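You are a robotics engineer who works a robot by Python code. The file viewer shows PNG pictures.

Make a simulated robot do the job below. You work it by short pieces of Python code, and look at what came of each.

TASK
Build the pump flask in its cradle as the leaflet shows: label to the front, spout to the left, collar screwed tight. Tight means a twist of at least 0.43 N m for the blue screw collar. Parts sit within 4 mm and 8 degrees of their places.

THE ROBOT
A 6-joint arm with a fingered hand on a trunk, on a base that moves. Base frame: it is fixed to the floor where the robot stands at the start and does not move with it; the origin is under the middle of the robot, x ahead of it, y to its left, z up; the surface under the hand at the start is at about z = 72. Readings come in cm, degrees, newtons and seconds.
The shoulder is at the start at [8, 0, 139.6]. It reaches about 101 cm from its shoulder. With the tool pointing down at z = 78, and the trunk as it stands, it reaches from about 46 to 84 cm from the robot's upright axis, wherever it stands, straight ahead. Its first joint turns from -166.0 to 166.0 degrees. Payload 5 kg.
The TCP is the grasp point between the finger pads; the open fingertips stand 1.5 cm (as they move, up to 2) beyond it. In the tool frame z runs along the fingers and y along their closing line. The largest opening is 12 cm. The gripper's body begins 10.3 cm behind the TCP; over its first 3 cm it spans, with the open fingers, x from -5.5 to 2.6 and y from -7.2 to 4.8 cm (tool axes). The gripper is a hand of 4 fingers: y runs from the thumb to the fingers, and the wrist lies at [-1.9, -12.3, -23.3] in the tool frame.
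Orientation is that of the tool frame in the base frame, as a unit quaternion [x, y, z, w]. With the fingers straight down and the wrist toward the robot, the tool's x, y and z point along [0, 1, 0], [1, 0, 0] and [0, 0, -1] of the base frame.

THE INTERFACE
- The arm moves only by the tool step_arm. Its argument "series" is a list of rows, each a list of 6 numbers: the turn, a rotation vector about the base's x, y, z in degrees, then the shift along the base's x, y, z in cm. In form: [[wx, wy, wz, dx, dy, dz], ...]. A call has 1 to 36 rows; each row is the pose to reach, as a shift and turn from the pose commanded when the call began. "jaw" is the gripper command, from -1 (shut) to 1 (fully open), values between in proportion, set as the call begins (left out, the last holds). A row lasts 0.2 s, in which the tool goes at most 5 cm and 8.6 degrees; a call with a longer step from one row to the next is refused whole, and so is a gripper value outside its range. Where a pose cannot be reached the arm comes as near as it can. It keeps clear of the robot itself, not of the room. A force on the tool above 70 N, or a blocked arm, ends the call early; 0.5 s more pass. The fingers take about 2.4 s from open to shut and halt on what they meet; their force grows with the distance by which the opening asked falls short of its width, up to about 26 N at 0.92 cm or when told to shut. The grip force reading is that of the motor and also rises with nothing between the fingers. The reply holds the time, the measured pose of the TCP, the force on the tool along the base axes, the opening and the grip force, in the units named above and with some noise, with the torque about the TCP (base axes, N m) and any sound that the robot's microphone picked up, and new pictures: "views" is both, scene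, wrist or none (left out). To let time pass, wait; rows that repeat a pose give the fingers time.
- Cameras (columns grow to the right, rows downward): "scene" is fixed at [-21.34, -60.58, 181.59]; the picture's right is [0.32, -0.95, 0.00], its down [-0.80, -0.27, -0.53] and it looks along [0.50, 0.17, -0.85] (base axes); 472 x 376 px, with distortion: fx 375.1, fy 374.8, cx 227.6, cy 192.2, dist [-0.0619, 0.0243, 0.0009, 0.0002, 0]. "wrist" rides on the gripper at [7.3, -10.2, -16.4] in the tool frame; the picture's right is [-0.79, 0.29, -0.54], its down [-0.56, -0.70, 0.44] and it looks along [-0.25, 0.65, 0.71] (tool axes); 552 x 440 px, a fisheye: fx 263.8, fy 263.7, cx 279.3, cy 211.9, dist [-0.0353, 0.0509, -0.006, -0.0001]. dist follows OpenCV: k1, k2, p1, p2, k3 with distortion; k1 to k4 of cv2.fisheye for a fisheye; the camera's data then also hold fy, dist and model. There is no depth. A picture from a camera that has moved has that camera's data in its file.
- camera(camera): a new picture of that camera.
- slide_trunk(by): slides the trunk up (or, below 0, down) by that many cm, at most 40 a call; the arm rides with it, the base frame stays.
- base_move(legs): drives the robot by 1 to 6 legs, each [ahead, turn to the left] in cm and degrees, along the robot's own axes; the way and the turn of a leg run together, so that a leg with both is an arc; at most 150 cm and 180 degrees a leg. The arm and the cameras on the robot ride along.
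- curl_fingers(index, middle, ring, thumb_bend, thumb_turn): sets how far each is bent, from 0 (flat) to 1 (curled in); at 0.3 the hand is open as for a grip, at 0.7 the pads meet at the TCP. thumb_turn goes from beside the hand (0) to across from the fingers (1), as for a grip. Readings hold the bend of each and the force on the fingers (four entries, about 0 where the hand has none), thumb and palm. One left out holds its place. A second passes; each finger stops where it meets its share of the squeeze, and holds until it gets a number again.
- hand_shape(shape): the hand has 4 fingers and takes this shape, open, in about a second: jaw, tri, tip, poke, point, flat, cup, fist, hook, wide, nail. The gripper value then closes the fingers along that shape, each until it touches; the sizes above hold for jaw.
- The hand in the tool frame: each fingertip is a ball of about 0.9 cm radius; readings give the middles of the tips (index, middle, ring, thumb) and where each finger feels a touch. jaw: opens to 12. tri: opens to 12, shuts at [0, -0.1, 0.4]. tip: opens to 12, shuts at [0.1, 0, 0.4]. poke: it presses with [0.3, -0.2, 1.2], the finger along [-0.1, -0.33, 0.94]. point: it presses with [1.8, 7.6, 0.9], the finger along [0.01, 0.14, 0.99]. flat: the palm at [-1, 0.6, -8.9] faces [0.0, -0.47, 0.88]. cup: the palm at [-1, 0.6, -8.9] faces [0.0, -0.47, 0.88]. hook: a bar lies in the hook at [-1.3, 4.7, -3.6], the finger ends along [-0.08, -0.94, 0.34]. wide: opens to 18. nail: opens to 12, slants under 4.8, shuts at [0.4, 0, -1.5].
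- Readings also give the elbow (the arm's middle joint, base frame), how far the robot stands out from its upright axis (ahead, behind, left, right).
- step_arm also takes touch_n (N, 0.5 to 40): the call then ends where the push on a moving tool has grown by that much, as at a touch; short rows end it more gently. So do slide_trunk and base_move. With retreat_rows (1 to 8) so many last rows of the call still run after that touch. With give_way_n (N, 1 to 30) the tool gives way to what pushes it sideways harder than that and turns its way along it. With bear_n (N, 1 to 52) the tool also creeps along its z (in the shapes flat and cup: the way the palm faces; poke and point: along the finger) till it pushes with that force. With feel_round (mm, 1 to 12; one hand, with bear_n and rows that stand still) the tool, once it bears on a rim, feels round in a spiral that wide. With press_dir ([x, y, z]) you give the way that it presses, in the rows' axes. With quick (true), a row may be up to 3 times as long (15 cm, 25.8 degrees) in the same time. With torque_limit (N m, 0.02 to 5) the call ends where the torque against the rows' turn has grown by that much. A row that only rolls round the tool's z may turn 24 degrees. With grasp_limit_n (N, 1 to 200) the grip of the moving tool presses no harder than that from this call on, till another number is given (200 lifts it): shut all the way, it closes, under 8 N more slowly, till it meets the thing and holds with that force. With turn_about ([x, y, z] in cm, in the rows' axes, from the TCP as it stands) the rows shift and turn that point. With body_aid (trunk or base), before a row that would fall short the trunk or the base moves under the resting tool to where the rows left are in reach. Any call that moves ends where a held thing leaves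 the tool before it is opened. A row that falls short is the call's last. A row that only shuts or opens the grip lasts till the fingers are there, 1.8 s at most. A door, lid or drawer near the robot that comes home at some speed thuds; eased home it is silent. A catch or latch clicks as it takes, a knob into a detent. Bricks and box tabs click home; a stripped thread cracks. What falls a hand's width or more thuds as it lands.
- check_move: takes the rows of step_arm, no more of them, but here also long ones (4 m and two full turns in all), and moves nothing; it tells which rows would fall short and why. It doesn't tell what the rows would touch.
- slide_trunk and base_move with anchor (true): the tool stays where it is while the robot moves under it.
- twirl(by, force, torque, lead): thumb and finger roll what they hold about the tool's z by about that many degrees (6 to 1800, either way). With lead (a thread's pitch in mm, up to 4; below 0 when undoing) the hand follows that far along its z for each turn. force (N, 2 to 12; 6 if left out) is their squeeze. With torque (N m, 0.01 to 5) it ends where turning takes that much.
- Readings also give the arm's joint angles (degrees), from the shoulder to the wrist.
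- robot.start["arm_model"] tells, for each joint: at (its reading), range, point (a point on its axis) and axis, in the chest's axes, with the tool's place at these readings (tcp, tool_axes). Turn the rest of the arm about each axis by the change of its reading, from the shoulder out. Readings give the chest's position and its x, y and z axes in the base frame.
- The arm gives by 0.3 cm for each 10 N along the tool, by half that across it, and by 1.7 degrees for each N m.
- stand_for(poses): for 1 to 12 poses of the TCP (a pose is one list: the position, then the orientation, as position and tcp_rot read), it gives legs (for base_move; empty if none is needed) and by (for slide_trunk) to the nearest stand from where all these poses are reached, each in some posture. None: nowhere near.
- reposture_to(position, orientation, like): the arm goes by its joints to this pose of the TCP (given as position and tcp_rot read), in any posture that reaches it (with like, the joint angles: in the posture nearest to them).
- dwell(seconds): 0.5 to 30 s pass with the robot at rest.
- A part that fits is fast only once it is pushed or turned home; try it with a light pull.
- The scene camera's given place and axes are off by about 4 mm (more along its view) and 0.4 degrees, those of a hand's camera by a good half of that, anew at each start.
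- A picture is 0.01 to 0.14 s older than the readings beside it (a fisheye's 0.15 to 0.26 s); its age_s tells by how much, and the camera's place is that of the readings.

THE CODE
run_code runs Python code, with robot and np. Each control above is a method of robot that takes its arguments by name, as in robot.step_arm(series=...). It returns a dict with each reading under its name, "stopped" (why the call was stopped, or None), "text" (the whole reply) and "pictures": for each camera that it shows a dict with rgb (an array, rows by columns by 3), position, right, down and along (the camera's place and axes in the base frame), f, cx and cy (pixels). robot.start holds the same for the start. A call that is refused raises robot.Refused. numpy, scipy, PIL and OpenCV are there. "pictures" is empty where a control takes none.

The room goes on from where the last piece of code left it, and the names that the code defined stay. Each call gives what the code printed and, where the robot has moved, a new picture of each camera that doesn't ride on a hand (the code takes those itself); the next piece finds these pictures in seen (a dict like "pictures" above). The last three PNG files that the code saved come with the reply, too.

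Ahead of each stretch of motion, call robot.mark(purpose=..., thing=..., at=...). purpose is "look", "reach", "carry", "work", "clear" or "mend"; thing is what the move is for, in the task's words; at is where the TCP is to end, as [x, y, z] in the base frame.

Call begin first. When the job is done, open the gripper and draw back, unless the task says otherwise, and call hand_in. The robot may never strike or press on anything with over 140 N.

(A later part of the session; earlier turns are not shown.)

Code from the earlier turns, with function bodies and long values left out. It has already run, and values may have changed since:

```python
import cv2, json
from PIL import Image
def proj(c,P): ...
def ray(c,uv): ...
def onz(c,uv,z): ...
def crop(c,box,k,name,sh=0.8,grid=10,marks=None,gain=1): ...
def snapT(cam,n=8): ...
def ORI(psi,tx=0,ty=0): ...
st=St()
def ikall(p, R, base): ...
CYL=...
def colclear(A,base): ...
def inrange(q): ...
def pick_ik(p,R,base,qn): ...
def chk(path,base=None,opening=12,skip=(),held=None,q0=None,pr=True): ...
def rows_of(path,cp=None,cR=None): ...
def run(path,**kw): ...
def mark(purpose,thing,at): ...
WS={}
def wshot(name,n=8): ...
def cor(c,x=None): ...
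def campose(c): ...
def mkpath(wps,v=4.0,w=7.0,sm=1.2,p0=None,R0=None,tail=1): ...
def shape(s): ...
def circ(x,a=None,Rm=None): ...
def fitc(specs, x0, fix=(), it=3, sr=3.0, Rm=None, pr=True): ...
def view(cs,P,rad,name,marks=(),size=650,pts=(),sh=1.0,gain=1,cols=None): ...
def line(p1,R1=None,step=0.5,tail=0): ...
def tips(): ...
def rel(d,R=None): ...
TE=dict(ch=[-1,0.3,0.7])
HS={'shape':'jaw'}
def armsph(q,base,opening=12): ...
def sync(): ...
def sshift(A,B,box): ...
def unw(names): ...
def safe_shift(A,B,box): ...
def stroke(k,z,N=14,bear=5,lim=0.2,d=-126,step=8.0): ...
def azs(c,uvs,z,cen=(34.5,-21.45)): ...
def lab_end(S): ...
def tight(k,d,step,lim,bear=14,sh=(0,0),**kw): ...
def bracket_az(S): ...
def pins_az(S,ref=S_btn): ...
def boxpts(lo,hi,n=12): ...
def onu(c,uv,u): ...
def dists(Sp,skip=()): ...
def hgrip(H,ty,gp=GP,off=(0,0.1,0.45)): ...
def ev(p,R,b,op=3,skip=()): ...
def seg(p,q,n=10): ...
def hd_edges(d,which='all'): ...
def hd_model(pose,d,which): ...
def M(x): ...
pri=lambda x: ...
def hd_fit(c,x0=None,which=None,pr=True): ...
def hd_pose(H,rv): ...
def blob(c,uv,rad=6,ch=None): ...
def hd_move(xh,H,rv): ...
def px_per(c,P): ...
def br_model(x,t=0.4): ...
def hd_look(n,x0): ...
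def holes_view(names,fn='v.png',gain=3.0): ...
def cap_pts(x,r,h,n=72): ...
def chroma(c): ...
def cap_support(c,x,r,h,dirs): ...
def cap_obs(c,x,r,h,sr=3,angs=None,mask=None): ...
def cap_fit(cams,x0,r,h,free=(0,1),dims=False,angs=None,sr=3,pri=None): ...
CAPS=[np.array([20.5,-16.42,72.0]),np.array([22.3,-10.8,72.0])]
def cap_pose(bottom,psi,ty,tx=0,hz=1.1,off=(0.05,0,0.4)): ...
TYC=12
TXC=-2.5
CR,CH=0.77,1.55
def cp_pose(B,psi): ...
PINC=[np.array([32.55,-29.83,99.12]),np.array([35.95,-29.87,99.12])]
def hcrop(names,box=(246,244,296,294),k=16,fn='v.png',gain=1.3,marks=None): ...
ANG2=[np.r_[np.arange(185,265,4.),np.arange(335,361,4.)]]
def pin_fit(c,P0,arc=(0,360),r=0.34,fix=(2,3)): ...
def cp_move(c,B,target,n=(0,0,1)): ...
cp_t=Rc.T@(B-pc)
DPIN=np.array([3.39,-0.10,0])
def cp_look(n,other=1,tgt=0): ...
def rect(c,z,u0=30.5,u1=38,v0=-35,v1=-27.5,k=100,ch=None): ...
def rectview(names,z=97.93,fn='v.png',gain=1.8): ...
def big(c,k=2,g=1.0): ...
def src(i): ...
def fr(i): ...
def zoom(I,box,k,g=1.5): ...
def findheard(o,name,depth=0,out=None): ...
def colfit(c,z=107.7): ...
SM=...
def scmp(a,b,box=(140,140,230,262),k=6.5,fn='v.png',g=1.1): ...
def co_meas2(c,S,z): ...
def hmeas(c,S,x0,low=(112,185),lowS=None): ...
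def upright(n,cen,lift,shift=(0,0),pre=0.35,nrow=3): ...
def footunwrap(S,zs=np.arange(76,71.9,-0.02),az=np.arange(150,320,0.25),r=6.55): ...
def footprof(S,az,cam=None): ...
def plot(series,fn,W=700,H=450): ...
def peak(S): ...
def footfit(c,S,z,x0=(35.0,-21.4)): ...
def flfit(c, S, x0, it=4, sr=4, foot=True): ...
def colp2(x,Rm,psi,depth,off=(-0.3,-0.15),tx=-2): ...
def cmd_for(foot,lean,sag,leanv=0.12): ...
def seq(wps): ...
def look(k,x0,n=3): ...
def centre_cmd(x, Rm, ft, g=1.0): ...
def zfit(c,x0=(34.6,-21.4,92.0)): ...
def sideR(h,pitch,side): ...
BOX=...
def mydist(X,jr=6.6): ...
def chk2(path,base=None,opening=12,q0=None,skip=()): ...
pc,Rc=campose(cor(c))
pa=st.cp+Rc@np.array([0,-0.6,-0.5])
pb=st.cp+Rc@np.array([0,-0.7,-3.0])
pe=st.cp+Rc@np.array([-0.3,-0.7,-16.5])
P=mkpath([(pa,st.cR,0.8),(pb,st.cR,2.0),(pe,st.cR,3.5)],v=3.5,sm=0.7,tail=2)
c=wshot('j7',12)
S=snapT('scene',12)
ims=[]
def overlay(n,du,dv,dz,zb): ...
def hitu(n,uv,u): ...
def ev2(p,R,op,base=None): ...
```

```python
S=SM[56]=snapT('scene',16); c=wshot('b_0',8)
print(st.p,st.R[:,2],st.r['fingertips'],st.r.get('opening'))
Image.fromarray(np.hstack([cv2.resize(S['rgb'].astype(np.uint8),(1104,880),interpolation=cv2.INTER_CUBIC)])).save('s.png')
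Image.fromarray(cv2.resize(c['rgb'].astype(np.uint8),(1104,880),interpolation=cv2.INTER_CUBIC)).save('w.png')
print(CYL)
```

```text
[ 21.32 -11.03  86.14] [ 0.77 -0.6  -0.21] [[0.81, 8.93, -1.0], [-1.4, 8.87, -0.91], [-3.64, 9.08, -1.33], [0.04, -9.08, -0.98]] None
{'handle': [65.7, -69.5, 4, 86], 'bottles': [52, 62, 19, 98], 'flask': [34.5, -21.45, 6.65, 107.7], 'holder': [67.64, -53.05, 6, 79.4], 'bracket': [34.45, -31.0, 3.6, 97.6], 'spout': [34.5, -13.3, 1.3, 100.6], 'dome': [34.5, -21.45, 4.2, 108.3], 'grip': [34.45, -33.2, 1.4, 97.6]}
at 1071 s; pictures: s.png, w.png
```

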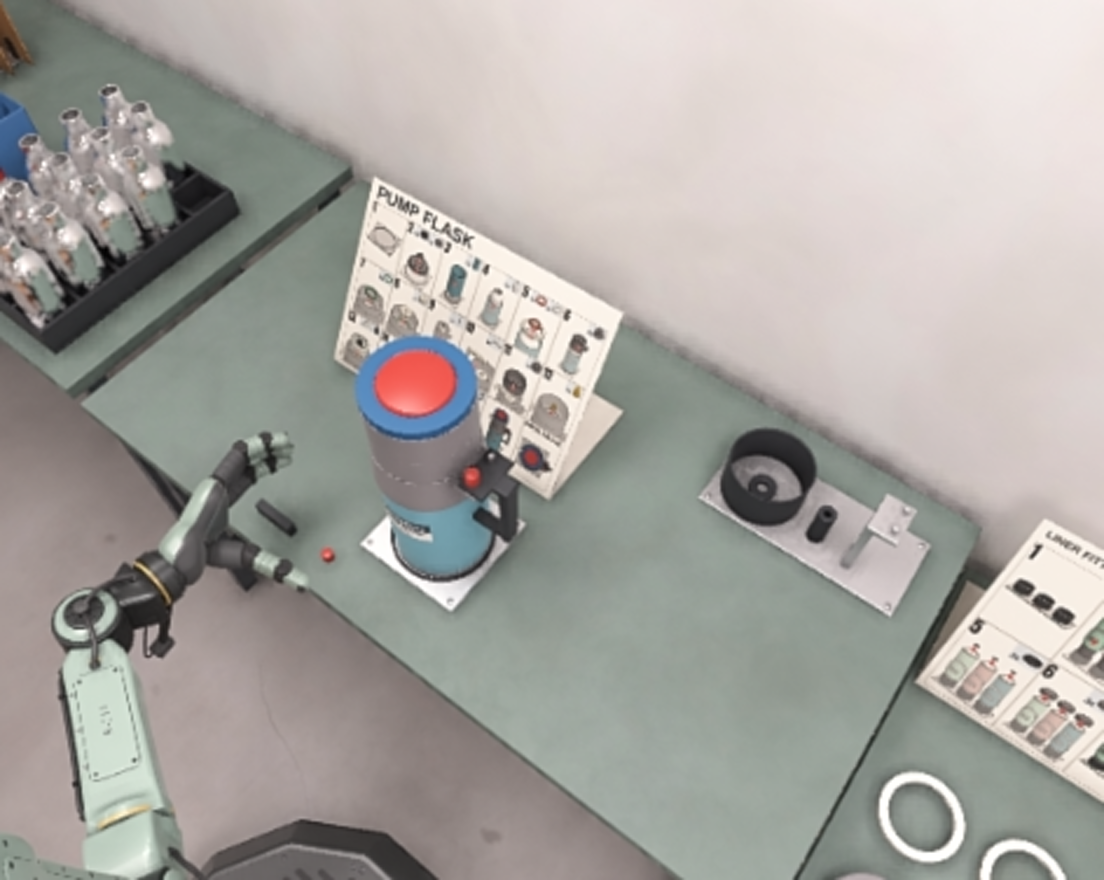

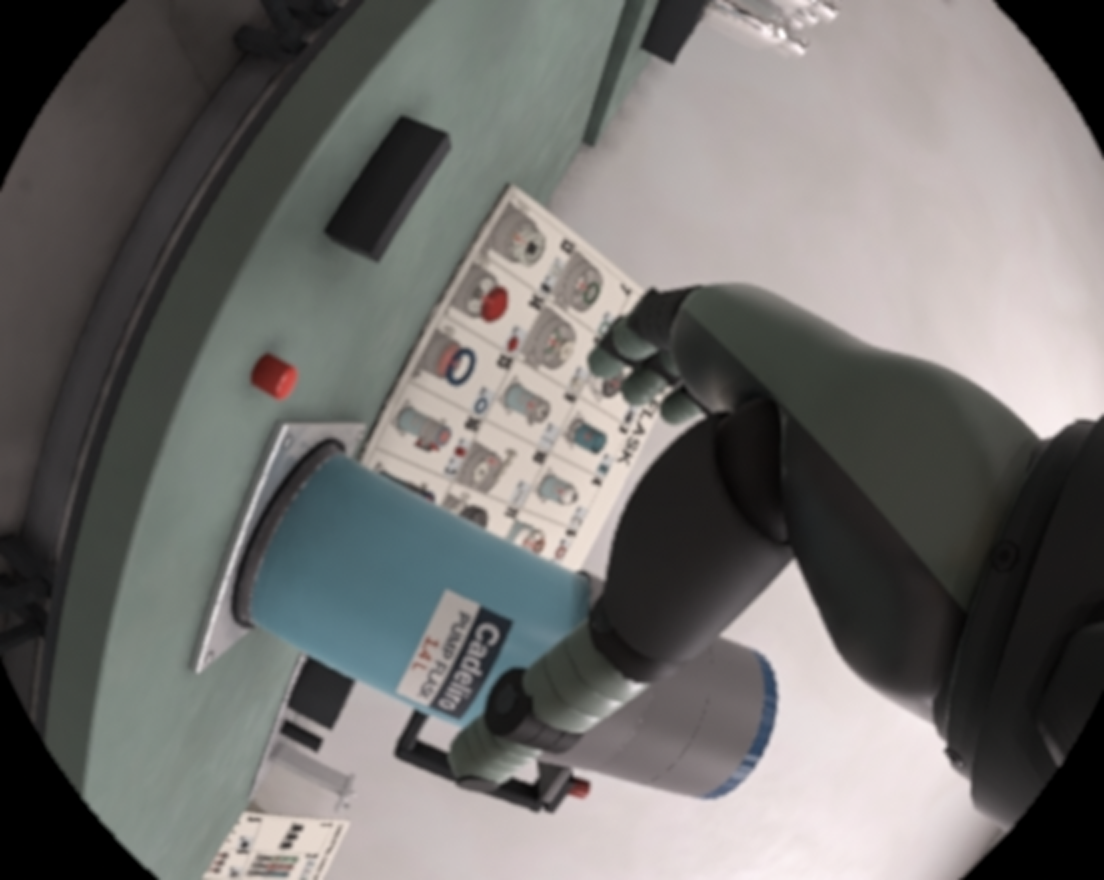

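```python
x=cap_fit([WS['b_0'],SM[56]],np.r_[CAPS[1],0,0],CR,CH,sr=4)
x=cap_fit([WS['b_0']],np.r_[CAPS[1],0,0],CR,CH,sr=4)
x=cap_fit([SM[56]],np.r_[CAPS[1],0,0],CR,CH,sr=2)
print(st.cp,st.p,TYC,TXC if 'TXC' in globals() else None)
HS['shape']='tip'
for ps in (-20,-10,0,10,20):
    pc1,Rc1=cap_pose(CAPS[1],ps,12,-2.5,off=(0.05,-0.1,0.38))
    print(ps,ev2(pc1,Rc1,3.4))
    P=mkpath([(pc1+[-1.5,0,9],ORI(ps+8,-2,30),3.0),(pc1+[0,0,2.6],Rc1,1.5)],v=3,w=7,tail=2)
    chk2(P[:5],opening=12); chk2(P[5:],opening=6,q0=pick_ik(*P[4],st.base,st.q))
```

```text
cap [ 22.16 -10.91  72.     0.     0.     0.77   1.55] [(36, 0.52), (36, 0.63)]
cap [ 22.04 -10.89  72.     0.     0.     0.77   1.55] [(36, 0.18)]
cap [ 22.43 -10.82  72.     0.     0.     0.77   1.55] [(36, 0.11)]
[ 21.29 -11.25  85.98] [ 21.32 -11.03  86.14] 12 -2.5
-20 [-43, -2, 90, -33, -62, 75] c6 [('cradle', 1.3), ('rest', 3.6), ('jacket', 3.6)]
rows 5 bad [] col 4.9 maxdq 3.6 qend [-62.  -5.   0.  96. -70. -66.  19.] 
   [(('hand', 'jacket'), (9.1, 4)), (('hand', 'top'), (10.3, 4)), (('hand', 'table'), (11.1, 4)), (('hand', 'rest'), (11.2, 0)), (('hand', 'spout'), (12.5, 4)), (('hand', 'cradle'), (13.7, 4))]
rows 22 bad [] col 2.4 maxdq 4.6 qend [-44.  -3.   0.  96. -32. -66.  73.] 
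   [(('hand', 'cradle'), (2.1, 19)), (('hand', 'table'), (2.6, 19)), (('hand', 'jacket'), (3.1, 21)), (('hand', 'rest'), (3.8, 19)), (('hand', 'top'), (4.1, 11)), (('hand', 'spout'), (10.2, 8))]
-10 [-39, -4, 92, -26, -55, 61] c6 [('cradle', 1.5), ('jacket', 2.8), ('rest', 4.0)]
rows 5 bad [] col 4.9 maxdq 4.3 qend [-61.  -5.   0.  97. -68. -65.  15.] 
   [(('hand', 'jacket'), (9.3, 4)), (('hand', 'top'), (10.5, 4)), (('hand', 'rest'), (11.2, 0)), (('hand', 'table'), (11.2, 4)), (('hand', 'spout'), (12.6, 4)), (('hand', 'cradle'), (13.7, 4))]
rows 22 bad [] col 2.6 maxdq 6.0 qend [-40.  -5.   0.  97. -25. -60.  59.] 
   [(('hand', 'cradle'), (2.4, 19)), (('hand', 'table'), (2.6, 19)), (('hand', 'jacket'), (2.7, 15)), (('hand', 'top'), (3.2, 11)), (('hand', 'rest'), (4.4, 19)), (('hand', 'spout'), (9.5, 8))]
0 [-35, -5, 93, -17, -50, 44] c6 [('cradle', 1.9), ('jacket', 2.2), ('rest', 4.4)]
rows 5 bad [] col 4.8 maxdq 5.0 qend [-61.  -6.   0.  98. -66. -64.  12.] 
   [(('hand', 'jacket'), (9.4, 4)), (('hand', 'top'), (10.5, 4)), (('hand', 'rest'), (11.2, 0)), (('hand', 'table'), (11.4, 4)), (('hand', 'spout'), (12.6, 4)), (('hand', 'cradle'), (13.6, 4))]
rows 22 bad [] col 3.6 maxdq 6.9 qend [-36.  -5.   0.  98. -16. -55.  43.] 
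   [(('hand', 'jacket'), (1.9, 14)), (('hand', 'top'), (2.6, 11)), (('hand', 'table'), (2.6, 19)), (('hand', 'cradle'), (2.9, 21)), (('hand', 'rest'), (5.0, 19)), (('hand', 'spout'), (8.9, 8))]
10 [-31, -5, 93, -5, -47, 26] c6 [('jacket', 1.8), ('cradle', 2.4), ('rest', 3.9)]
rows 5 bad [] col 4.7 maxdq 6.1 qend [-60.  -6.   0. 100. -62. -63.   9.] 
   [(('hand', 'jacket'), (9.6, 4)), (('hand', 'top'), (10.4, 4)), (('hand', 'rest'), (11.1, 4)), (('hand', 'table'), (11.5, 4)), (('hand', 'spout'), (12.5, 4)), (('hand', 'cradle'), (13.4, 4))]
rows 21 bad [] col 4.4 maxdq 7.6 qend [-31.  -5.   0.  98.  -5. -52.  26.] 
   [(('hand', 'jacket'), (1.3, 13)), (('hand', 'top'), (2.0, 12)), (('hand', 'table'), (2.6, 18)), (('hand', 'cradle'), (3.4, 20)), (('hand', 'rest'), (4.5, 20)), (('hand', 'spout'), (8.4, 8))]
20 [-27, -4, 92, 7, -48, 7] c6 [('jacket', 1.7), ('cradle', 2.8), ('rest', 3.4)]
rows 5 bad [] col 4.6 maxdq 6.9 qend [-59.  -7.   0. 101. -60. -62.   6.] 
   [(('hand', 'jacket'), (9.8, 4)), (('hand', 'top'), (10.4, 4)), (('hand', 'rest'), (10.9, 4)), (('hand', 'table'), (11.7, 4)), (('hand', 'spout'), (12.6, 4)), (('hand', 'cradle'), (13.4, 4))]
rows 21 bad [] col 4.4 maxdq 8.1 qend [-27.  -5.   0.  97.   7. -52.   8.] 
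   [(('hand', 'jacket'), (1.1, 13)), (('hand', 'top'), (1.2, 11)), (('hand', 'table'), (2.6, 18)), (('hand', 'rest'), (3.9, 20)), (('hand', 'cradle'), (3.9, 20)), (('hand', 'spout'), (7.9, 10))]
at 1071 s; pictures: none, as the robot has not moved
```

```python
CB=np.array([22.3,-10.85,72.0]); PSB=-12
pc1,Rc1=cap_pose(CB,PSB,12,-2.5,off=(0.05,-0.1,0.38))
mark('reach','red cap',pc1)
r=shape('tip'); HS['shape']='tip'
print(st.F, st.r['finger forces'])
P=mkpath([(pc1+[-2.2,0.4,9],ORI(PSB+8,-2,28),3.0),(pc1+[0,0,2.6],Rc1,1.5)],v=3,w=7.2,tail=3)
o1=chk2(P[:6],opening=12); o2=chk2(P[6:],opening=5,q0=o1['q'])
t=robot.check_move(series=rows_of(P))['text']; print(t[:200])
if t.startswith('every') and o2['worst'][0][1][0]>1.5 and np.linalg.norm(st.F)<4:
    r=run(P,jaw=-0.42); T=tips(); c=wshot('b_1',10)
    x=cap_fit([c],np.r_[CB,0,0],CR,CH,sr=5)
    view([c],CB+[0,0,2],5,'v.png',size=900,marks=np.vstack([cap_pts(x[:5],CR,CH,24),T]))
```

```text
t1072.2 p [ 21.31 -11.02  86.14] psi 51.9 z [0.769, -0.603, -0.213] F [-0.89 -0.5  -0.1 ] M [-0.    0.07  0.01] w 11.34 g 0.0 ff [0.1, 0.1, 0.1, 0.0, 0.0, 0.0] stop: None | []
[[0.02, 6.91, 0.25], [-1.21, -0.34, -4.87], [-3.43, -0.83, -6.13], [0.05, -7.16, 0.23]] [0.31, 0.9, 0.93, 0.27, 0.97]
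[-0.89 -0.5  -0.1 ] [0.1, 0.1, 0.1, 0.0, 0.0, 0.0]
rows 6 bad [] col 4.9 maxdq 4.2 qend [-61.  -5.   0.  99. -65. -66.  19.] 
   [(('hand', 'jacket'), (9.0, 5)), (('hand', 'top'), (9.9, 5)), (('hand', 'table'), (10.8, 5)), (('hand', 'rest'), (11.2, 0)), (('hand', 'spout'), (12.2, 5)), (('hand', 'cradle'), (13.6, 5))]
rows 22 bad [] col 2.5 maxdq 5.4 qend [-41.  -4.   0.  97. -27. -61.  62.] 
   [(('hand', 'cradle'), (2.4, 18)), (('hand', 'table'), (2.6, 18)), (('hand', 'jacket'), (2.9, 17)), (('hand', 'top'), (4.0, 10)), (('hand', 'rest'), (4.3, 21)), (('hand', 'spout'), (10.1, 7))]
every row is in reach
fingertips at the last pose, as now bent (base frame): [[23.9, -20.7, 76.1], [16.4, -18.9, 80.7], [14.7, -20.7, 81.4], [12.0, -13.6, 75.6]]
t1078.0 p [ 22.43 -10.98  76.19] psi -12.0 z [0.09, 0.189, -0.978] F [-0.19 -0.06  0.  ] M [-0.   -0.03 -0.01] w 3.38 g 0.1 ff [0.0, 0.1, 0.0, 0.0, 0.0, 0.0] stop: None | []
tips tool [[0.09, 2.65, 0.52], [-1.03, -0.36, -5.6], [-3.29, -0.81, -6.5], [0.06, -2.7, 0.45]]
tips world [[25.07, -11.32, 75.78], [21.36, -12.93, 81.39], [20.4, -15.17, 81.79], [19.83, -10.25, 75.57]]
cap [ 22.45 -10.96  72.     0.     0.     0.77   1.55] [(25, 0.2)]
at 1078 s; pictures: scene, v.png
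```

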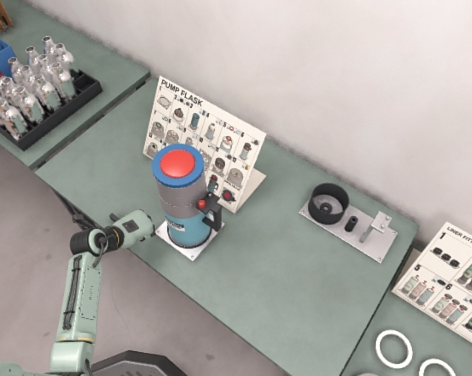

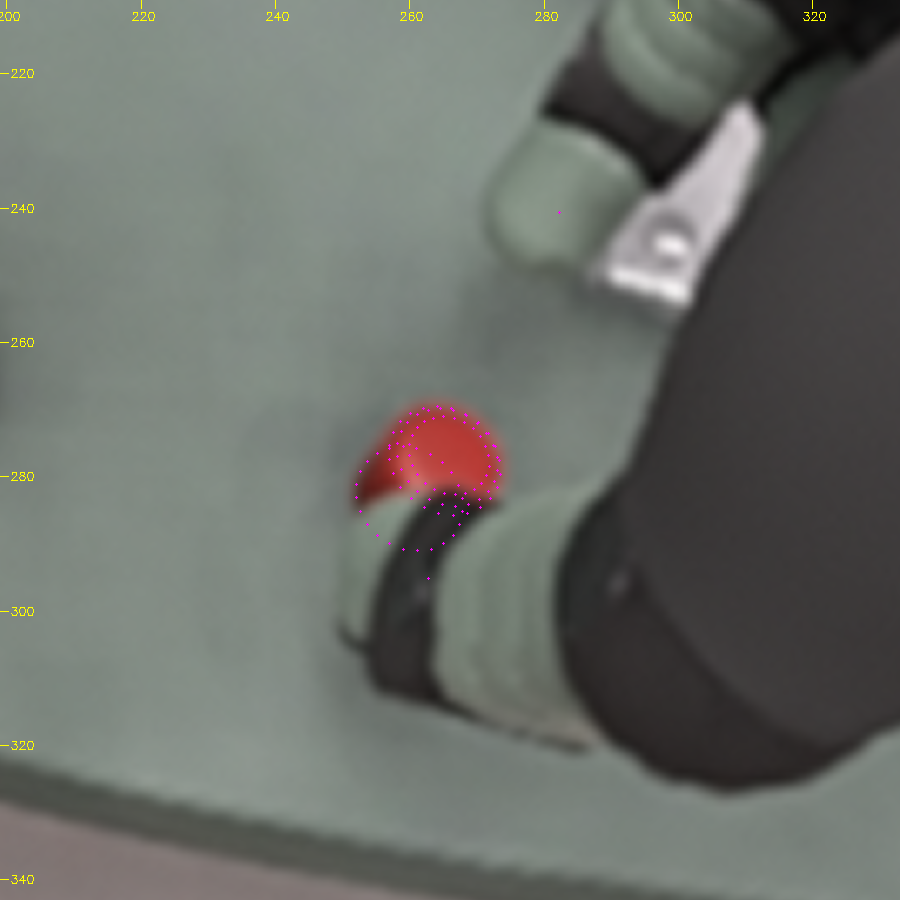

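```python
d=np.array([0.0,-0.17,0])
P=line(st.cp+d+[0,0,-1.6],step=0.55)+[rel(d+[0,0,-z]) for z in(1.95,2.2,2.4,2.52,2.56,2.56)]
r=run(P,touch_n=3); T=tips(); c=wshot('b_2',10)
x=cap_fit([c],np.r_[22.45,-10.96,72,0,0],CR,CH,sr=4)
mid=(T[0]+T[3])/2; print('mid-cap',(mid[:2]-x[:2]).round(2))
view([c],CB+[0,0,1],4,'v.png',size=900,marks=np.vstack([cap_pts(x[:5],CR,CH,24),T]))
```

```text
t1080.3 p [ 22.45 -10.98  73.69] psi -12.0 z [0.09, 0.189, -0.978] F [ 0.32 -0.   -0.8 ] M [-0.   -0.02 -0.01] w 3.51 g 0.1 ff [0.0, 0.0, 0.0, 0.1, 0.3, 0.1] stop: stopped in row 8: the force on the tool changed by as much as was asked; the commanded pose now lies on the row's line, as far along as the tool got | []
tips tool [[0.09, 2.65, 0.52], [-1.03, -0.36, -5.6], [-3.29, -0.81, -6.5], [-0.04, -2.75, 0.27]]
tips world [[25.07, -11.35, 73.32], [21.37, -12.96, 78.93], [20.41, -15.2, 79.33], [19.74, -10.4, 73.28]]
cap [ 22.35 -11.04  72.     0.     0.     0.77   1.55] [(36, 0.15)]
mid-cap [0.05 0.16]
at 1080 s; pictures: scene, v.png
```

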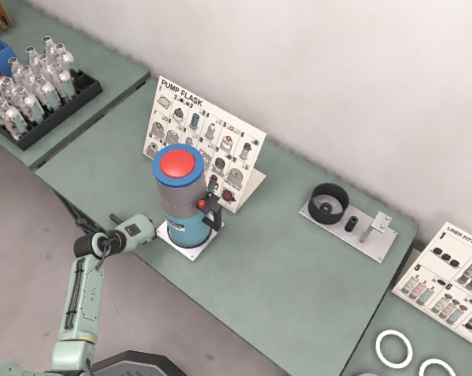

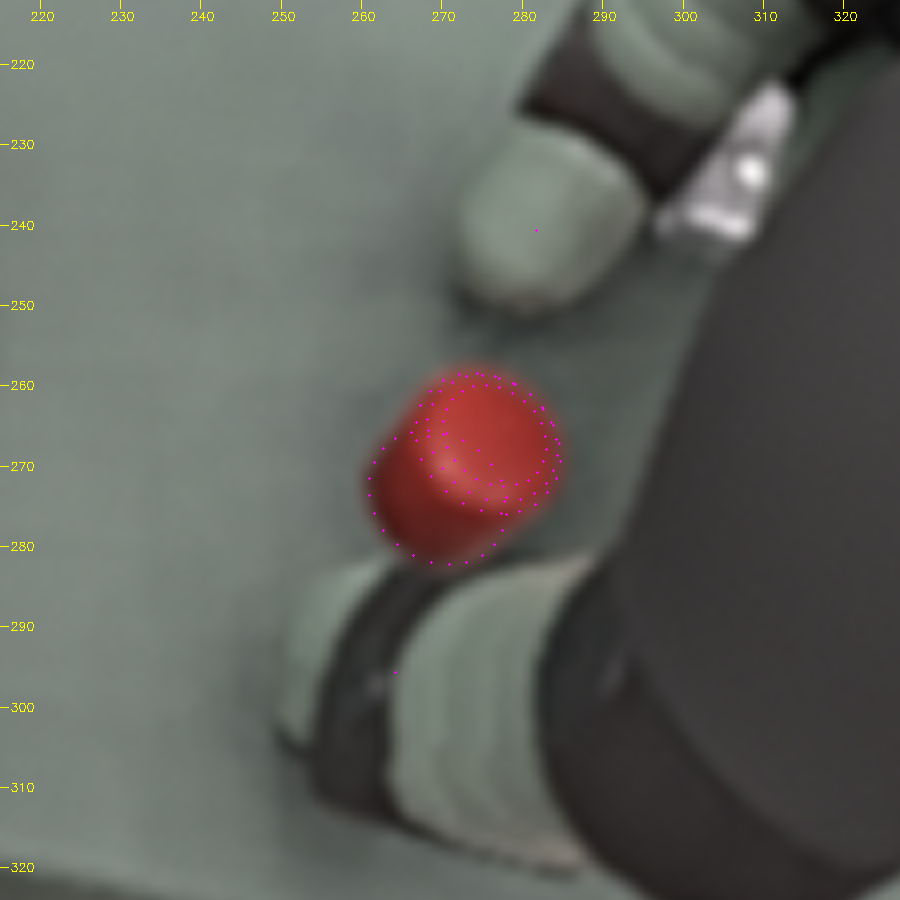

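```python
for n,g in (('cp_2',[20.4,-16.6]),('b_2',[22.3,-11.0])):
    c_=WS[n]; pc,Rc=campose(cor(c_))
    for z in(72,72.25):
        x=cap_fit([c_],np.r_[g,z,0,0],CR,CH,sr=4); print(n,z,'top-ish in tool',(Rc.T@(x[:3]+[0,0,1.15]-pc)).round(2),'bottom',(Rc.T@(x[:3]-pc)).round(2),pc.round(2))
print(cp_t)
```

```text
cap [ 20.68 -16.64  72.     0.     0.     0.77   1.55] [(36, 0.1)]
cp_2 72 top-ish in tool [0.16 0.22 0.72] bottom [-0.09  0.18  1.84] [ 20.34 -16.84  73.81]
cap [ 20.55 -16.54  72.25   0.     0.     0.77   1.55] [(36, 0.1)]
cp_2 72.25 top-ish in tool [0.26 0.08 0.48] bottom [0.01 0.04 1.6 ] [ 20.34 -16.84  73.81]
cap [ 22.35 -11.04  72.     0.     0.     0.77   1.55] [(36, 0.15)]
b_2 72 top-ish in tool [-0.17  0.08  0.64] bottom [-0.4   0.03  1.76] [ 22.25 -10.98  73.8 ]
cap [ 22.22 -10.95  72.25   0.     0.     0.77   1.55] [(36, 0.16)]
b_2 72.25 top-ish in tool [-0.06 -0.06  0.4 ] bottom [-0.29 -0.11  1.52] [ 22.25 -10.98  73.8 ]
[ 0.14 -0.32  1.69]
at 1080 s; pictures: none, as the robot has not moved
```

```python
sync(); d=np.array([-0.03,-0.14,0.0])
r=run([rel(d),rel(d)],jaw=-1,grasp_limit_n=9); T=tips(); print(st.r.get('touch'))
c=wshot('b_3',10)
x=cap_fit([c],np.r_[22.22,-10.95,72.25,0,0],CR,CH,angs=ANG2,sr=3)
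view([c],CB+[0,0,1],4,'v.png',size=900,marks=np.vstack([cap_pts(x[:5],CR,CH,24),T]))
```

```text
t1081.1 p [ 22.47 -11.27  73.72] psi -12.0 z [0.09, 0.189, -0.978] F [ 0.09 -0.29  0.2 ] M [-0.01 -0.01  0.01] w 1.95 g 0.1 ff [0.1, 0.1, 0.0, 0.1, 0.0, 0.0] stop: None | []
tips tool [[0.25, 1.79, 0.46], [-1.03, -0.36, -5.6], [-3.29, -0.81, -6.5], [-0.01, -2.03, 0.3]]
tips world [[24.23, -11.29, 73.38], [21.34, -13.22, 78.94], [20.38, -15.46, 79.34], [20.44, -10.78, 73.3]]
None
cap [ 22.22 -10.96  72.25   0.     0.     0.77   1.55] [(27, 0.19)]
at 1081 s; pictures: scene, v.png
```

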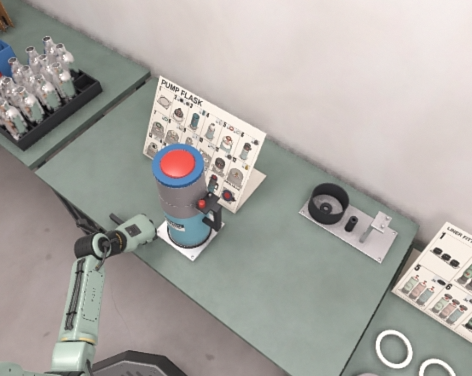

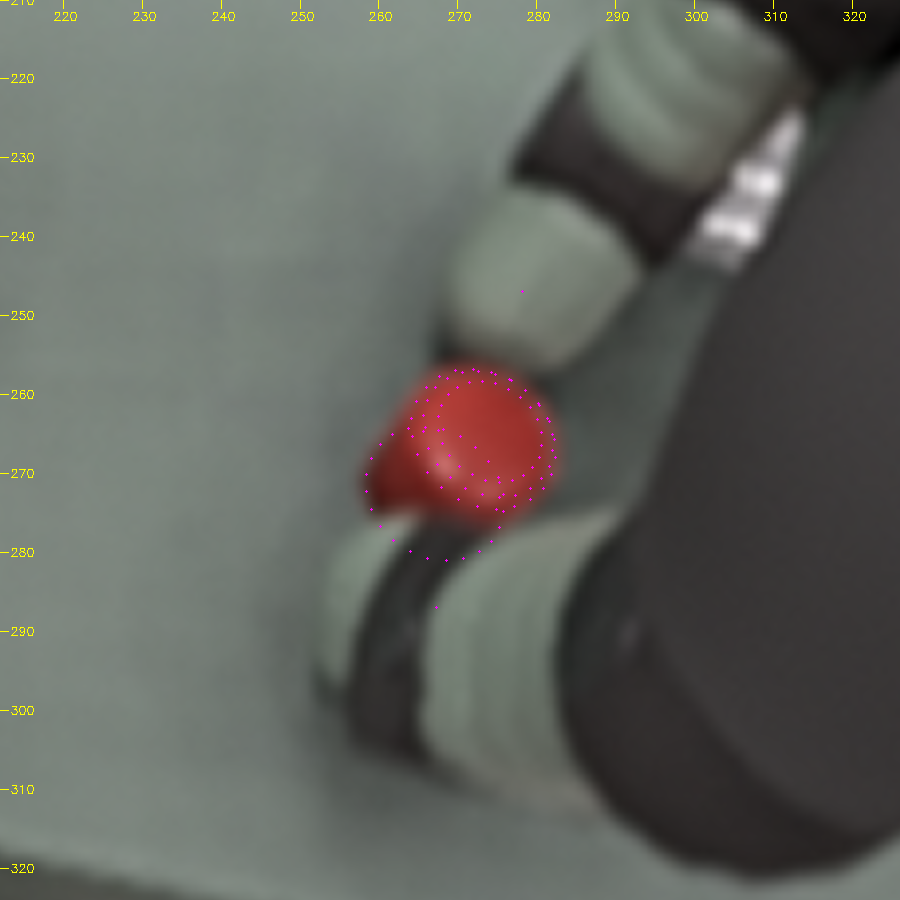

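```python
r=run([rel([0,0,0])],jaw=-1,grasp_limit_n=9); T=tips()
c=wshot('b_4',10); pc,Rc=campose(cor(c))
x=cap_fit([c],np.r_[22.22,-10.95,72.25,0,0],CR,CH,angs=ANG2,sr=3)
x2=cap_fit([c],x[:5],CR,CH,free=(0,1,3,4),angs=ANG2,sr=2,pri=lambda z:z[3:5]/15)
cp_t=Rc.T@(x[:3]-pc); cp_R=Rc.T@np.eye(3); print(cp_t.round(2),cp_R[:,2].round(3))
view([c],CB+[0,0,1],4,'v.png',size=900,marks=np.vstack([cap_pts(x[:5],CR,CH,24),T]))
PF=np.array([36.1,-29.8,99.12])
for ps in(16,20,24,28,32):
    print(ps,ev2(*cp_pose(PF-[0,0,1.2],ps),1.6), '|',ev2(*cp_pose(PF+[0.3,-2.5,0.5],ps),1.6))
```

```text
t1082.1 p [ 22.49 -11.25  73.75] psi -12.0 z [0.09, 0.189, -0.978] F [ 0.13 -0.06 -0.7 ] M [-0.02  0.02  0.01] w 1.18 g 9.4 ff [7.7, 0.0, 0.1, 0.0, 7.7, 0.0] stop: None | []
tips tool [[0.23, 1.25, 0.47], [-1.15, -0.56, -6.17], [-3.23, -0.72, -7.08], [0.02, -1.66, 0.3]]
tips world [[23.71, -11.18, 73.38], [21.08, -13.38, 79.5], [20.44, -15.52, 79.96], [20.81, -10.81, 73.36]]
cap [ 22.16 -10.98  72.25   0.     0.     0.77   1.55] [(27, 0.14)]
cap [ 22.14 -10.97  72.25   0.63   0.79   0.77   1.55] [(27, 0.13)]
[-0.12 -0.15  1.59] [ 0.2   0.05 -0.98]
16 [2, 16, 112, 21, -92, -7] c7 [('capA', 0.1), ('hplate', 0.4), ('top', 0.7)] | [5, 18, 112, 23, -95, -9] c7 [('capA', 2.0), ('hplate', 2.1), ('hbar', 2.3)]
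20 [3, 17, 110, 24, -93, -11] c7 [('capA', 0.2), ('hplate', 0.4), ('top', 0.6)] | [6, 19, 110, 26, -96, -12] c7 [('capA', 2.1), ('hplate', 2.1), ('hbar', 2.3)]
24 [4, 18, 109, 26, -94, -15] c7 [('capA', 0.2), ('hplate', 0.4), ('top', 0.4)] | [7, 20, 109, 28, -97, -16] c7 [('hplate', 2.1), ('capA', 2.2), ('hbar', 2.3)]
28 [4, 19, 107, 29, -96, -18] c7 [('capA', 0.3), ('top', 0.3), ('hplate', 0.4)] | [7, 21, 107, 31, -99, -19] c8 [('hplate', 2.1), ('capA', 2.3), ('hbar', 2.3)]
32 [5, 20, 105, 31, -97, -22] c7 [('top', 0.2), ('capA', 0.4), ('hplate', 0.4)] | [8, 22, 105, 33, -100, -23] c8 [('hplate', 2.1), ('hbar', 2.3), ('capA', 2.4)]
at 1082 s; pictures: scene, v.png
```

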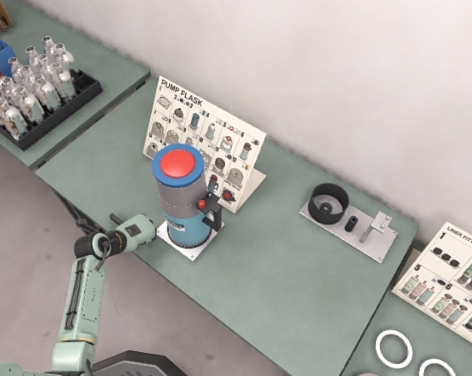

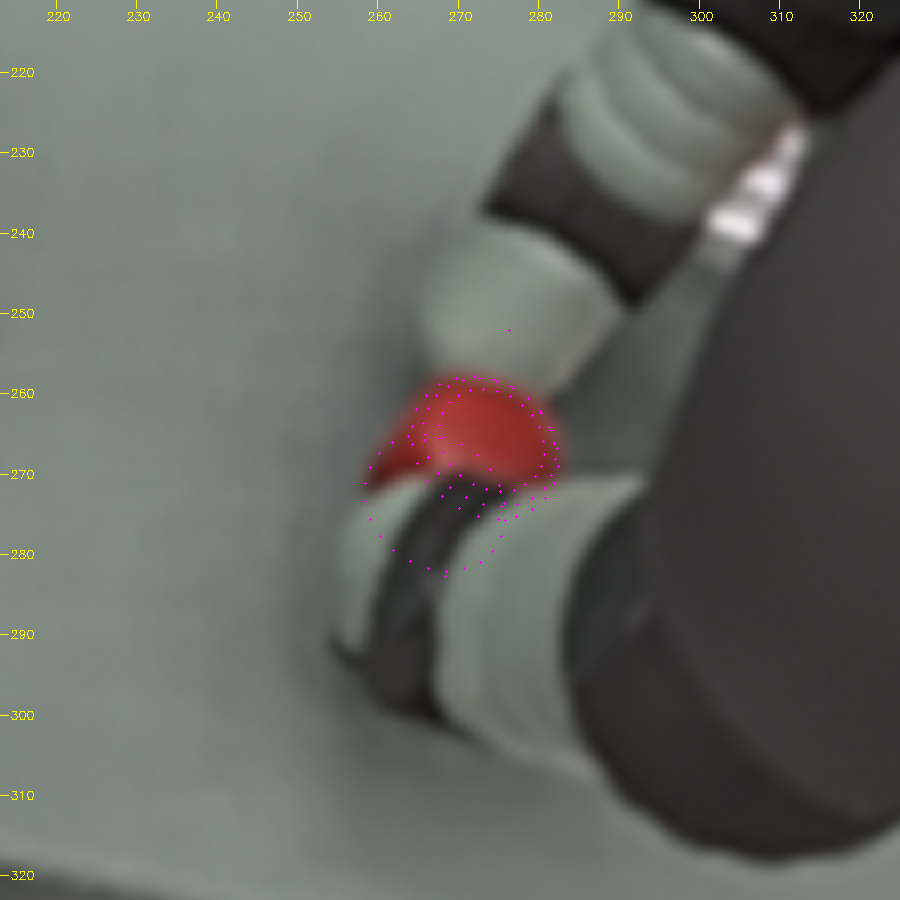

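```python
PSF=24
pp,Rp=cp_pose(PF+[0.3,-2.6,0.6],PSF)
sync()
P=mkpath([(st.cp+[-0.2,0,3.5],st.cR,1.5),(np.array([21.3,-24,87.]),ORI(-12,-1,13),3.2),(np.array([24.5,-33,100.5]),ORI(-4,-1,13),3.2),(pp+[-3.0,-1.8,2.2],cp_pose(PF,PSF-4)[1],2.8),(pp,Rp,1.3)],v=3.2,w=6,tail=3)
o=chk2(P,opening=2,skip=('table','cradle'))
o_=chk(P,opening=2,skip=('table',),pr=False); print([round(colclear(armsph(q,st.base,3)[0],st.base),1) for q in o_['Q']])
t=robot.check_move(series=rows_of(P))['text']; print(t[:200])
if t.startswith('every') and o['worst'][0][1][0]>1.5 and o['col']>0:
    mark('carry','red cap',cp_pose(PF-[0,0,1.2],PSF)[0])
    r=run(P); T=tips(); c=wshot('b_5',16); S=SM[57]=snapT('scene',16)
    pc,Rc=campose(cor(c)); x=cap_fit([c],np.r_[pc+Rc@cp_t,0,0],CR,CH,angs=ANG2,sr=3)
    view([S,c],PF+[-0.5,-1.3,0],4.5,'v.png',size=900,gain=1.3,marks=np.vstack([cap_pts(x[:5],CR,CH,24)]+[circ(np.r_[p_,0.34],np.arange(0,360,20)) for p_ in (PF,PF-DPIN)]))
```

```text
rows 27 bad [] col 2.2 maxdq 5.8 qend [  7.  21.   0. 109.  29. -98. -16.] 
   [(('hand', 'jacket'), (1.0, 6)), (('hand', 'top'), (1.2, 8)), (('hand', 'hplate'), (2.2, 26)), (('hand', 'capA'), (2.3, 26)), (('hand', 'hbar'), (2.4, 23)), (('hand', 'rest'), (4.3, 0))]
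[5.8, 5.8, 5.7, 5.7, 5.1, 4.2, 3.3, 2.5, 2.2, 2.6, 3.7, 5.5, 5.7, 5.9, 6.2, 6.5, 6.8, 7.1, 7.2, 7.4, 7.4, 7.5, 7.5, 7.5, 7.5, 7.5, 7.5]
every row is in reach
fingertips at the last pose, as now bent (base frame): [[25.9, -41.7, 100.9], [24.1, -44.5, 107.1], [24.0, -46.9, 107.5], [22.9, -42.3, 100.9]]
at 1082 s; pictures: scene
```

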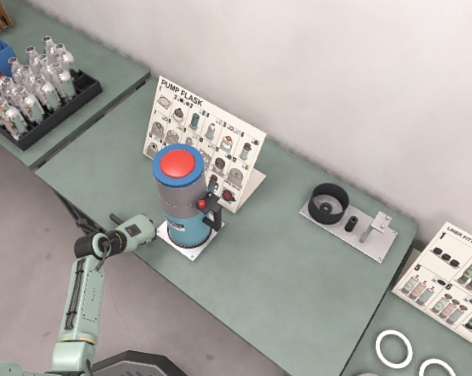

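```python
best=None
for (u1,ps1,u2,ps2,ty1) in [(21.0,-18,21.0,-16,12),(20.6,-18,20.8,-18,12),(20.8,-20,21.0,-20,10),(20.3,-16,20.6,-16,12)]:
    P=mkpath([(st.cp+[-0.4,0,3.5],st.cR,1.5),(np.array([u1,-16.5,81.5]),ORI(ps1,-2.5,ty1),3.0),(np.array([u2,-24,87.5]),ORI(ps2,-2,12),3.2),(np.array([24.5,-33,100.5]),ORI(-6,-1,13),3.2),(pp+[-3.0,-1.8,2.2],cp_pose(PF,PSF-4)[1],2.8),(pp,Rp,1.3)],v=3.2,w=6,tail=3)
    o=chk2(P,opening=2,skip=('table','cradle')); sc=min(o['worst'][0][1][0],o['col']+1)
    if not o['bad'] and (best is None or sc>best[0]): best=(sc,P,o)
sc,P,o=best; print(sc)
t=robot.check_move(series=rows_of(P))['text']; print(t[:100])
if t.startswith('every') and sc>1.7:
    mark('carry','red cap',cp_pose(PF-[0,0,1.2],PSF)[0])
    r=run(P); T=tips(); c=wshot('b_5',16); S=SM[57]=snapT('scene',16)
    pc,Rc=campose(cor(c)); x=cap_fit([c],np.r_[pc+Rc@cp_t,0,0],CR,CH,angs=ANG2,sr=3)
    view([S,c],PF+[-0.5,-1.3,0],4.5,'v.png',size=900,gain=1.3,marks=np.vstack([cap_pts(x[:5],CR,CH,24)]+[circ(np.r_[p_,0.34],np.arange(0,360,20)) for p_ in (PF,PF-DPIN)]))
```

```text
rows 27 bad [] col 2.0 maxdq 7.0 qend [  7.  21.   0. 109.  29. -98. -16.] 
   [(('hand', 'top'), (1.8, 8)), (('hand', 'jacket'), (1.9, 7)), (('hand', 'hplate'), (2.2, 26)), (('hand', 'capA'), (2.3, 26)), (('hand', 'hbar'), (2.4, 23)), (('hand', 'rest'), (4.3, 0))]
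rows 27 bad [] col 1.8 maxdq 7.3 qend [  7.  21.   0. 109.  29. -98. -16.] 
   [(('hand', 'top'), (2.1, 8)), (('hand', 'hplate'), (2.2, 26)), (('hand', 'jacket'), (2.2, 6)), (('hand', 'capA'), (2.3, 26)), (('hand', 'hbar'), (2.4, 23)), (('hand', 'rest'), (4.3, 0))]
rows 27 bad [] col 2.2 maxdq 7.8 qend [  7.  21.   0. 109.  29. -98. -16.] 
   [(('hand', 'top'), (2.0, 8)), (('hand', 'jacket'), (2.1, 7)), (('hand', 'hplate'), (2.2, 26)), (('hand', 'capA'), (2.3, 26)), (('hand', 'hbar'), (2.4, 23)), (('hand', 'rest'), (4.3, 0))]
rows 27 bad [] col 1.5 maxdq 6.9 qend [  7.  21.   0. 109.  29. -98. -16.] 
   [(('hand', 'hplate'), (2.2, 26)), (('hand', 'top'), (2.2, 8)), (('hand', 'capA'), (2.3, 26)), (('hand', 'hbar'), (2.4, 23)), (('hand', 'jacket'), (2.4, 7)), (('hand', 'rest'), (4.3, 0))]
2.2
every row is in reach
fingertips at the last pose, as now bent (base frame): [[25.9, -41.7, 100.9], 
t1087.6 p [ 36.4  -32.31 101.26] psi 23.8 z [-0.038, 0.2, -0.979] F [0.22 0.28 0.  ] M [-0.06  0.02  0.  ] w 1.07 g 8.9 ff [6.9, 0.1, 0.0, 0.0, 6.9, 0.0] stop: None | []
tips tool [[0.23, 1.25, 0.47], [-1.09, -0.22, -7.05], [-3.27, -0.5, -7.83], [0.01, -1.63, 0.33]]
tips world [[37.47, -31.54, 100.86], [36.94, -34.81, 107.89], [37.6, -37.03, 108.21], [34.93, -32.93, 100.82]]
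cap [ 36.19 -32.29  99.71   0.     0.     0.77   1.55] [(26, 0.49)]
at 1088 s; pictures: scene, v.png
```

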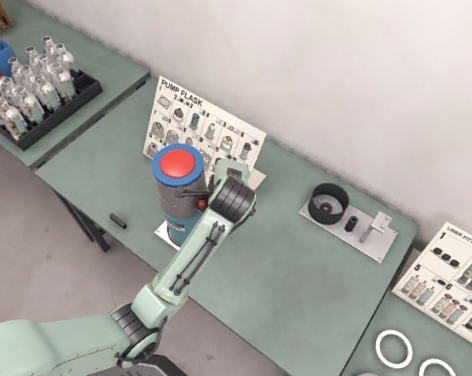

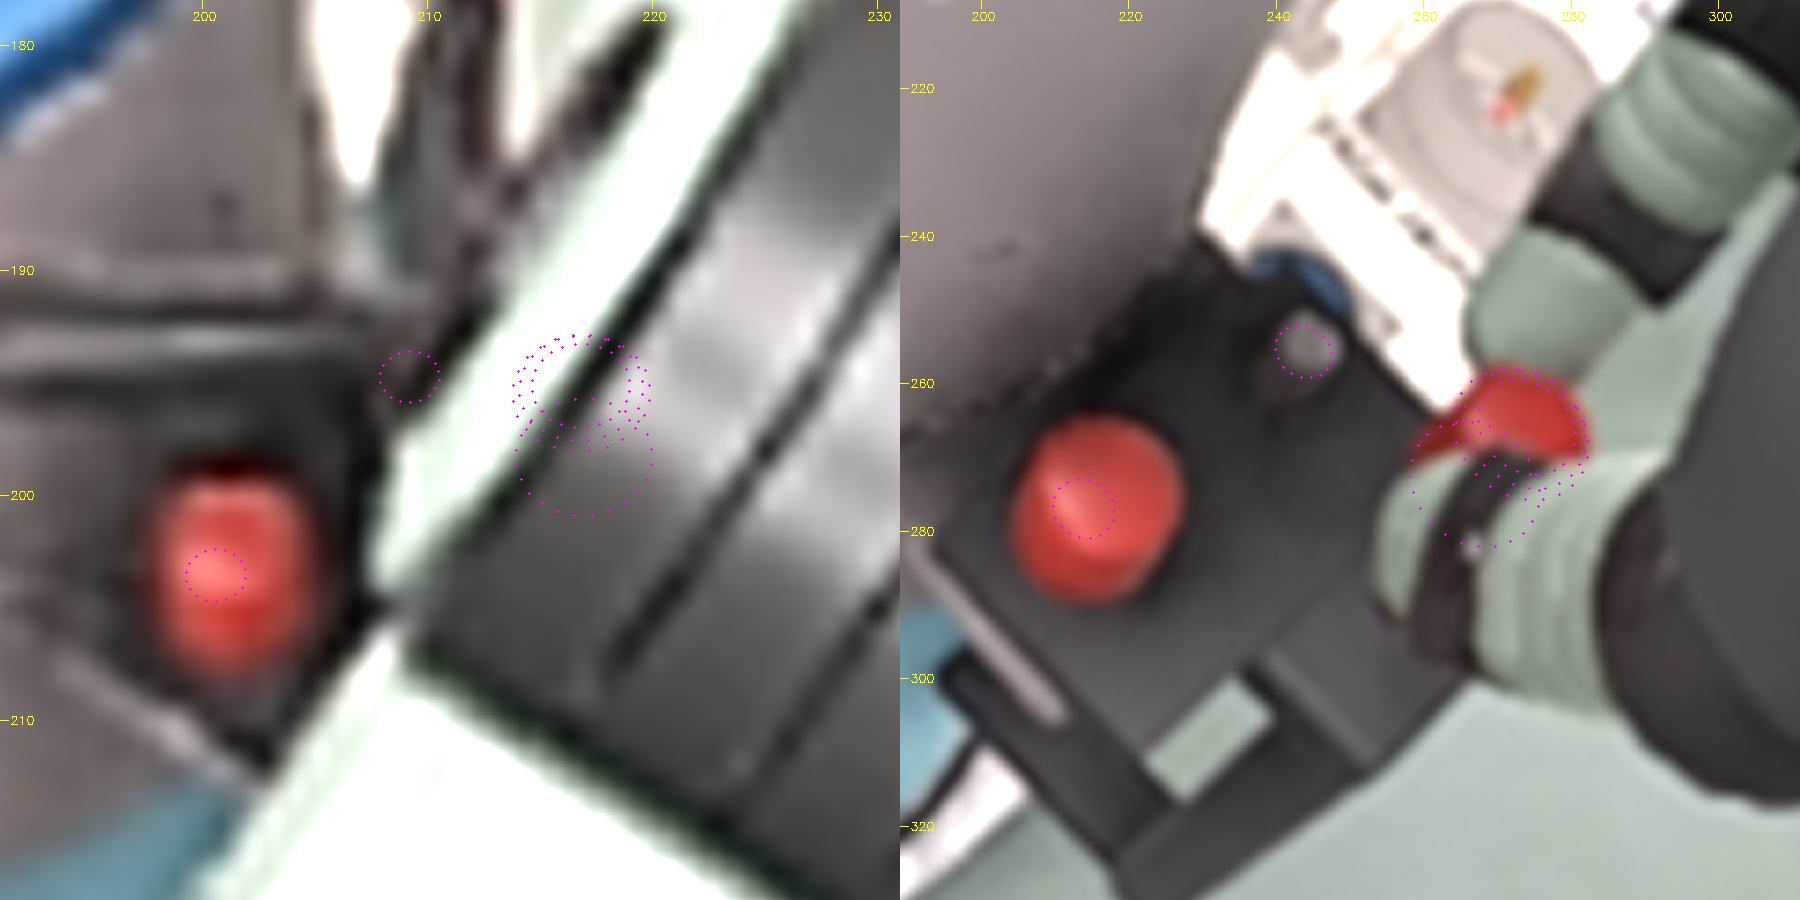

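```python
c=WS['b_5']; pc,Rc=campose(cor(c)); print(pc.round(2))
f_=pin_fit(c,onz(cor(c),np.array((244.7,254.5)),99.12),arc=(100,330)); print('far pin',np.round(f_,2),onz(cor(c),np.array((244.7,254.5)),99.12).round(2))
for z in(97.93,98.1,98.3):
    xA=cap_fit([c],np.r_[32.8,-29.9,z,0,0],CR,CH,sr=4)
xA=cap_fit([c],np.r_[32.8,-29.9,98.1,0,0],CR,CH,free=(0,1,2),sr=3)
b0=pc+Rc@cp_t
xa=cap_fit([c],np.r_[b0,0,0],CR,CH,angs=ANG2,sr=3); xb=cap_fit([c],xa[:5],CR,CH,free=(0,1,3,4),angs=ANG2,sr=2,pri=lambda z:z[3:5]/15)
print((Rc.T@(xa[:3]-pc)).round(2),(Rc.T@(xb[:3]-pc)).round(2),cp_t.round(2))
hcrop(['b_4','b_5'],box=(236,240,296,296),k=15,fn='v2.png',gain=1.5,marks=[np.zeros((0,3)),np.vstack([circ(f_,np.arange(0,360,20)),cap_pts(xb[:5],CR,CH,24)])])
rectview(['b_5','cp_4'])
```

```text
[ 36.37 -32.44 101.29]
circle [36.241, -29.785, 99.12, 0.34] [(20, 0.13)]
far pin [ 36.24 -29.79  99.12   0.34] [ 36.25 -29.78  99.12]
cap [ 32.99 -29.71  97.93   0.     0.     0.77   1.55] [(36, 0.14)]
cap [ 32.92 -29.74  98.1    0.     0.     0.77   1.55] [(36, 0.15)]
cap [ 32.83 -29.77  98.3    0.     0.     0.77   1.55] [(36, 0.15)]
cap [ 32.7  -29.83  98.62   0.     0.     0.77   1.55] [(36, 0.14)]
cap [ 36.19 -32.29  99.71   0.     0.     0.77   1.55] [(26, 0.49)]
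cap [ 36.1  -32.24  99.71   2.98   7.26   0.77   1.55] [(27, 0.1)]
[-0.1  -0.17  1.59] [-0.02 -0.24  1.61] [-0.12 -0.15  1.59]
at 1088 s; pictures: v2.png, v.png
```

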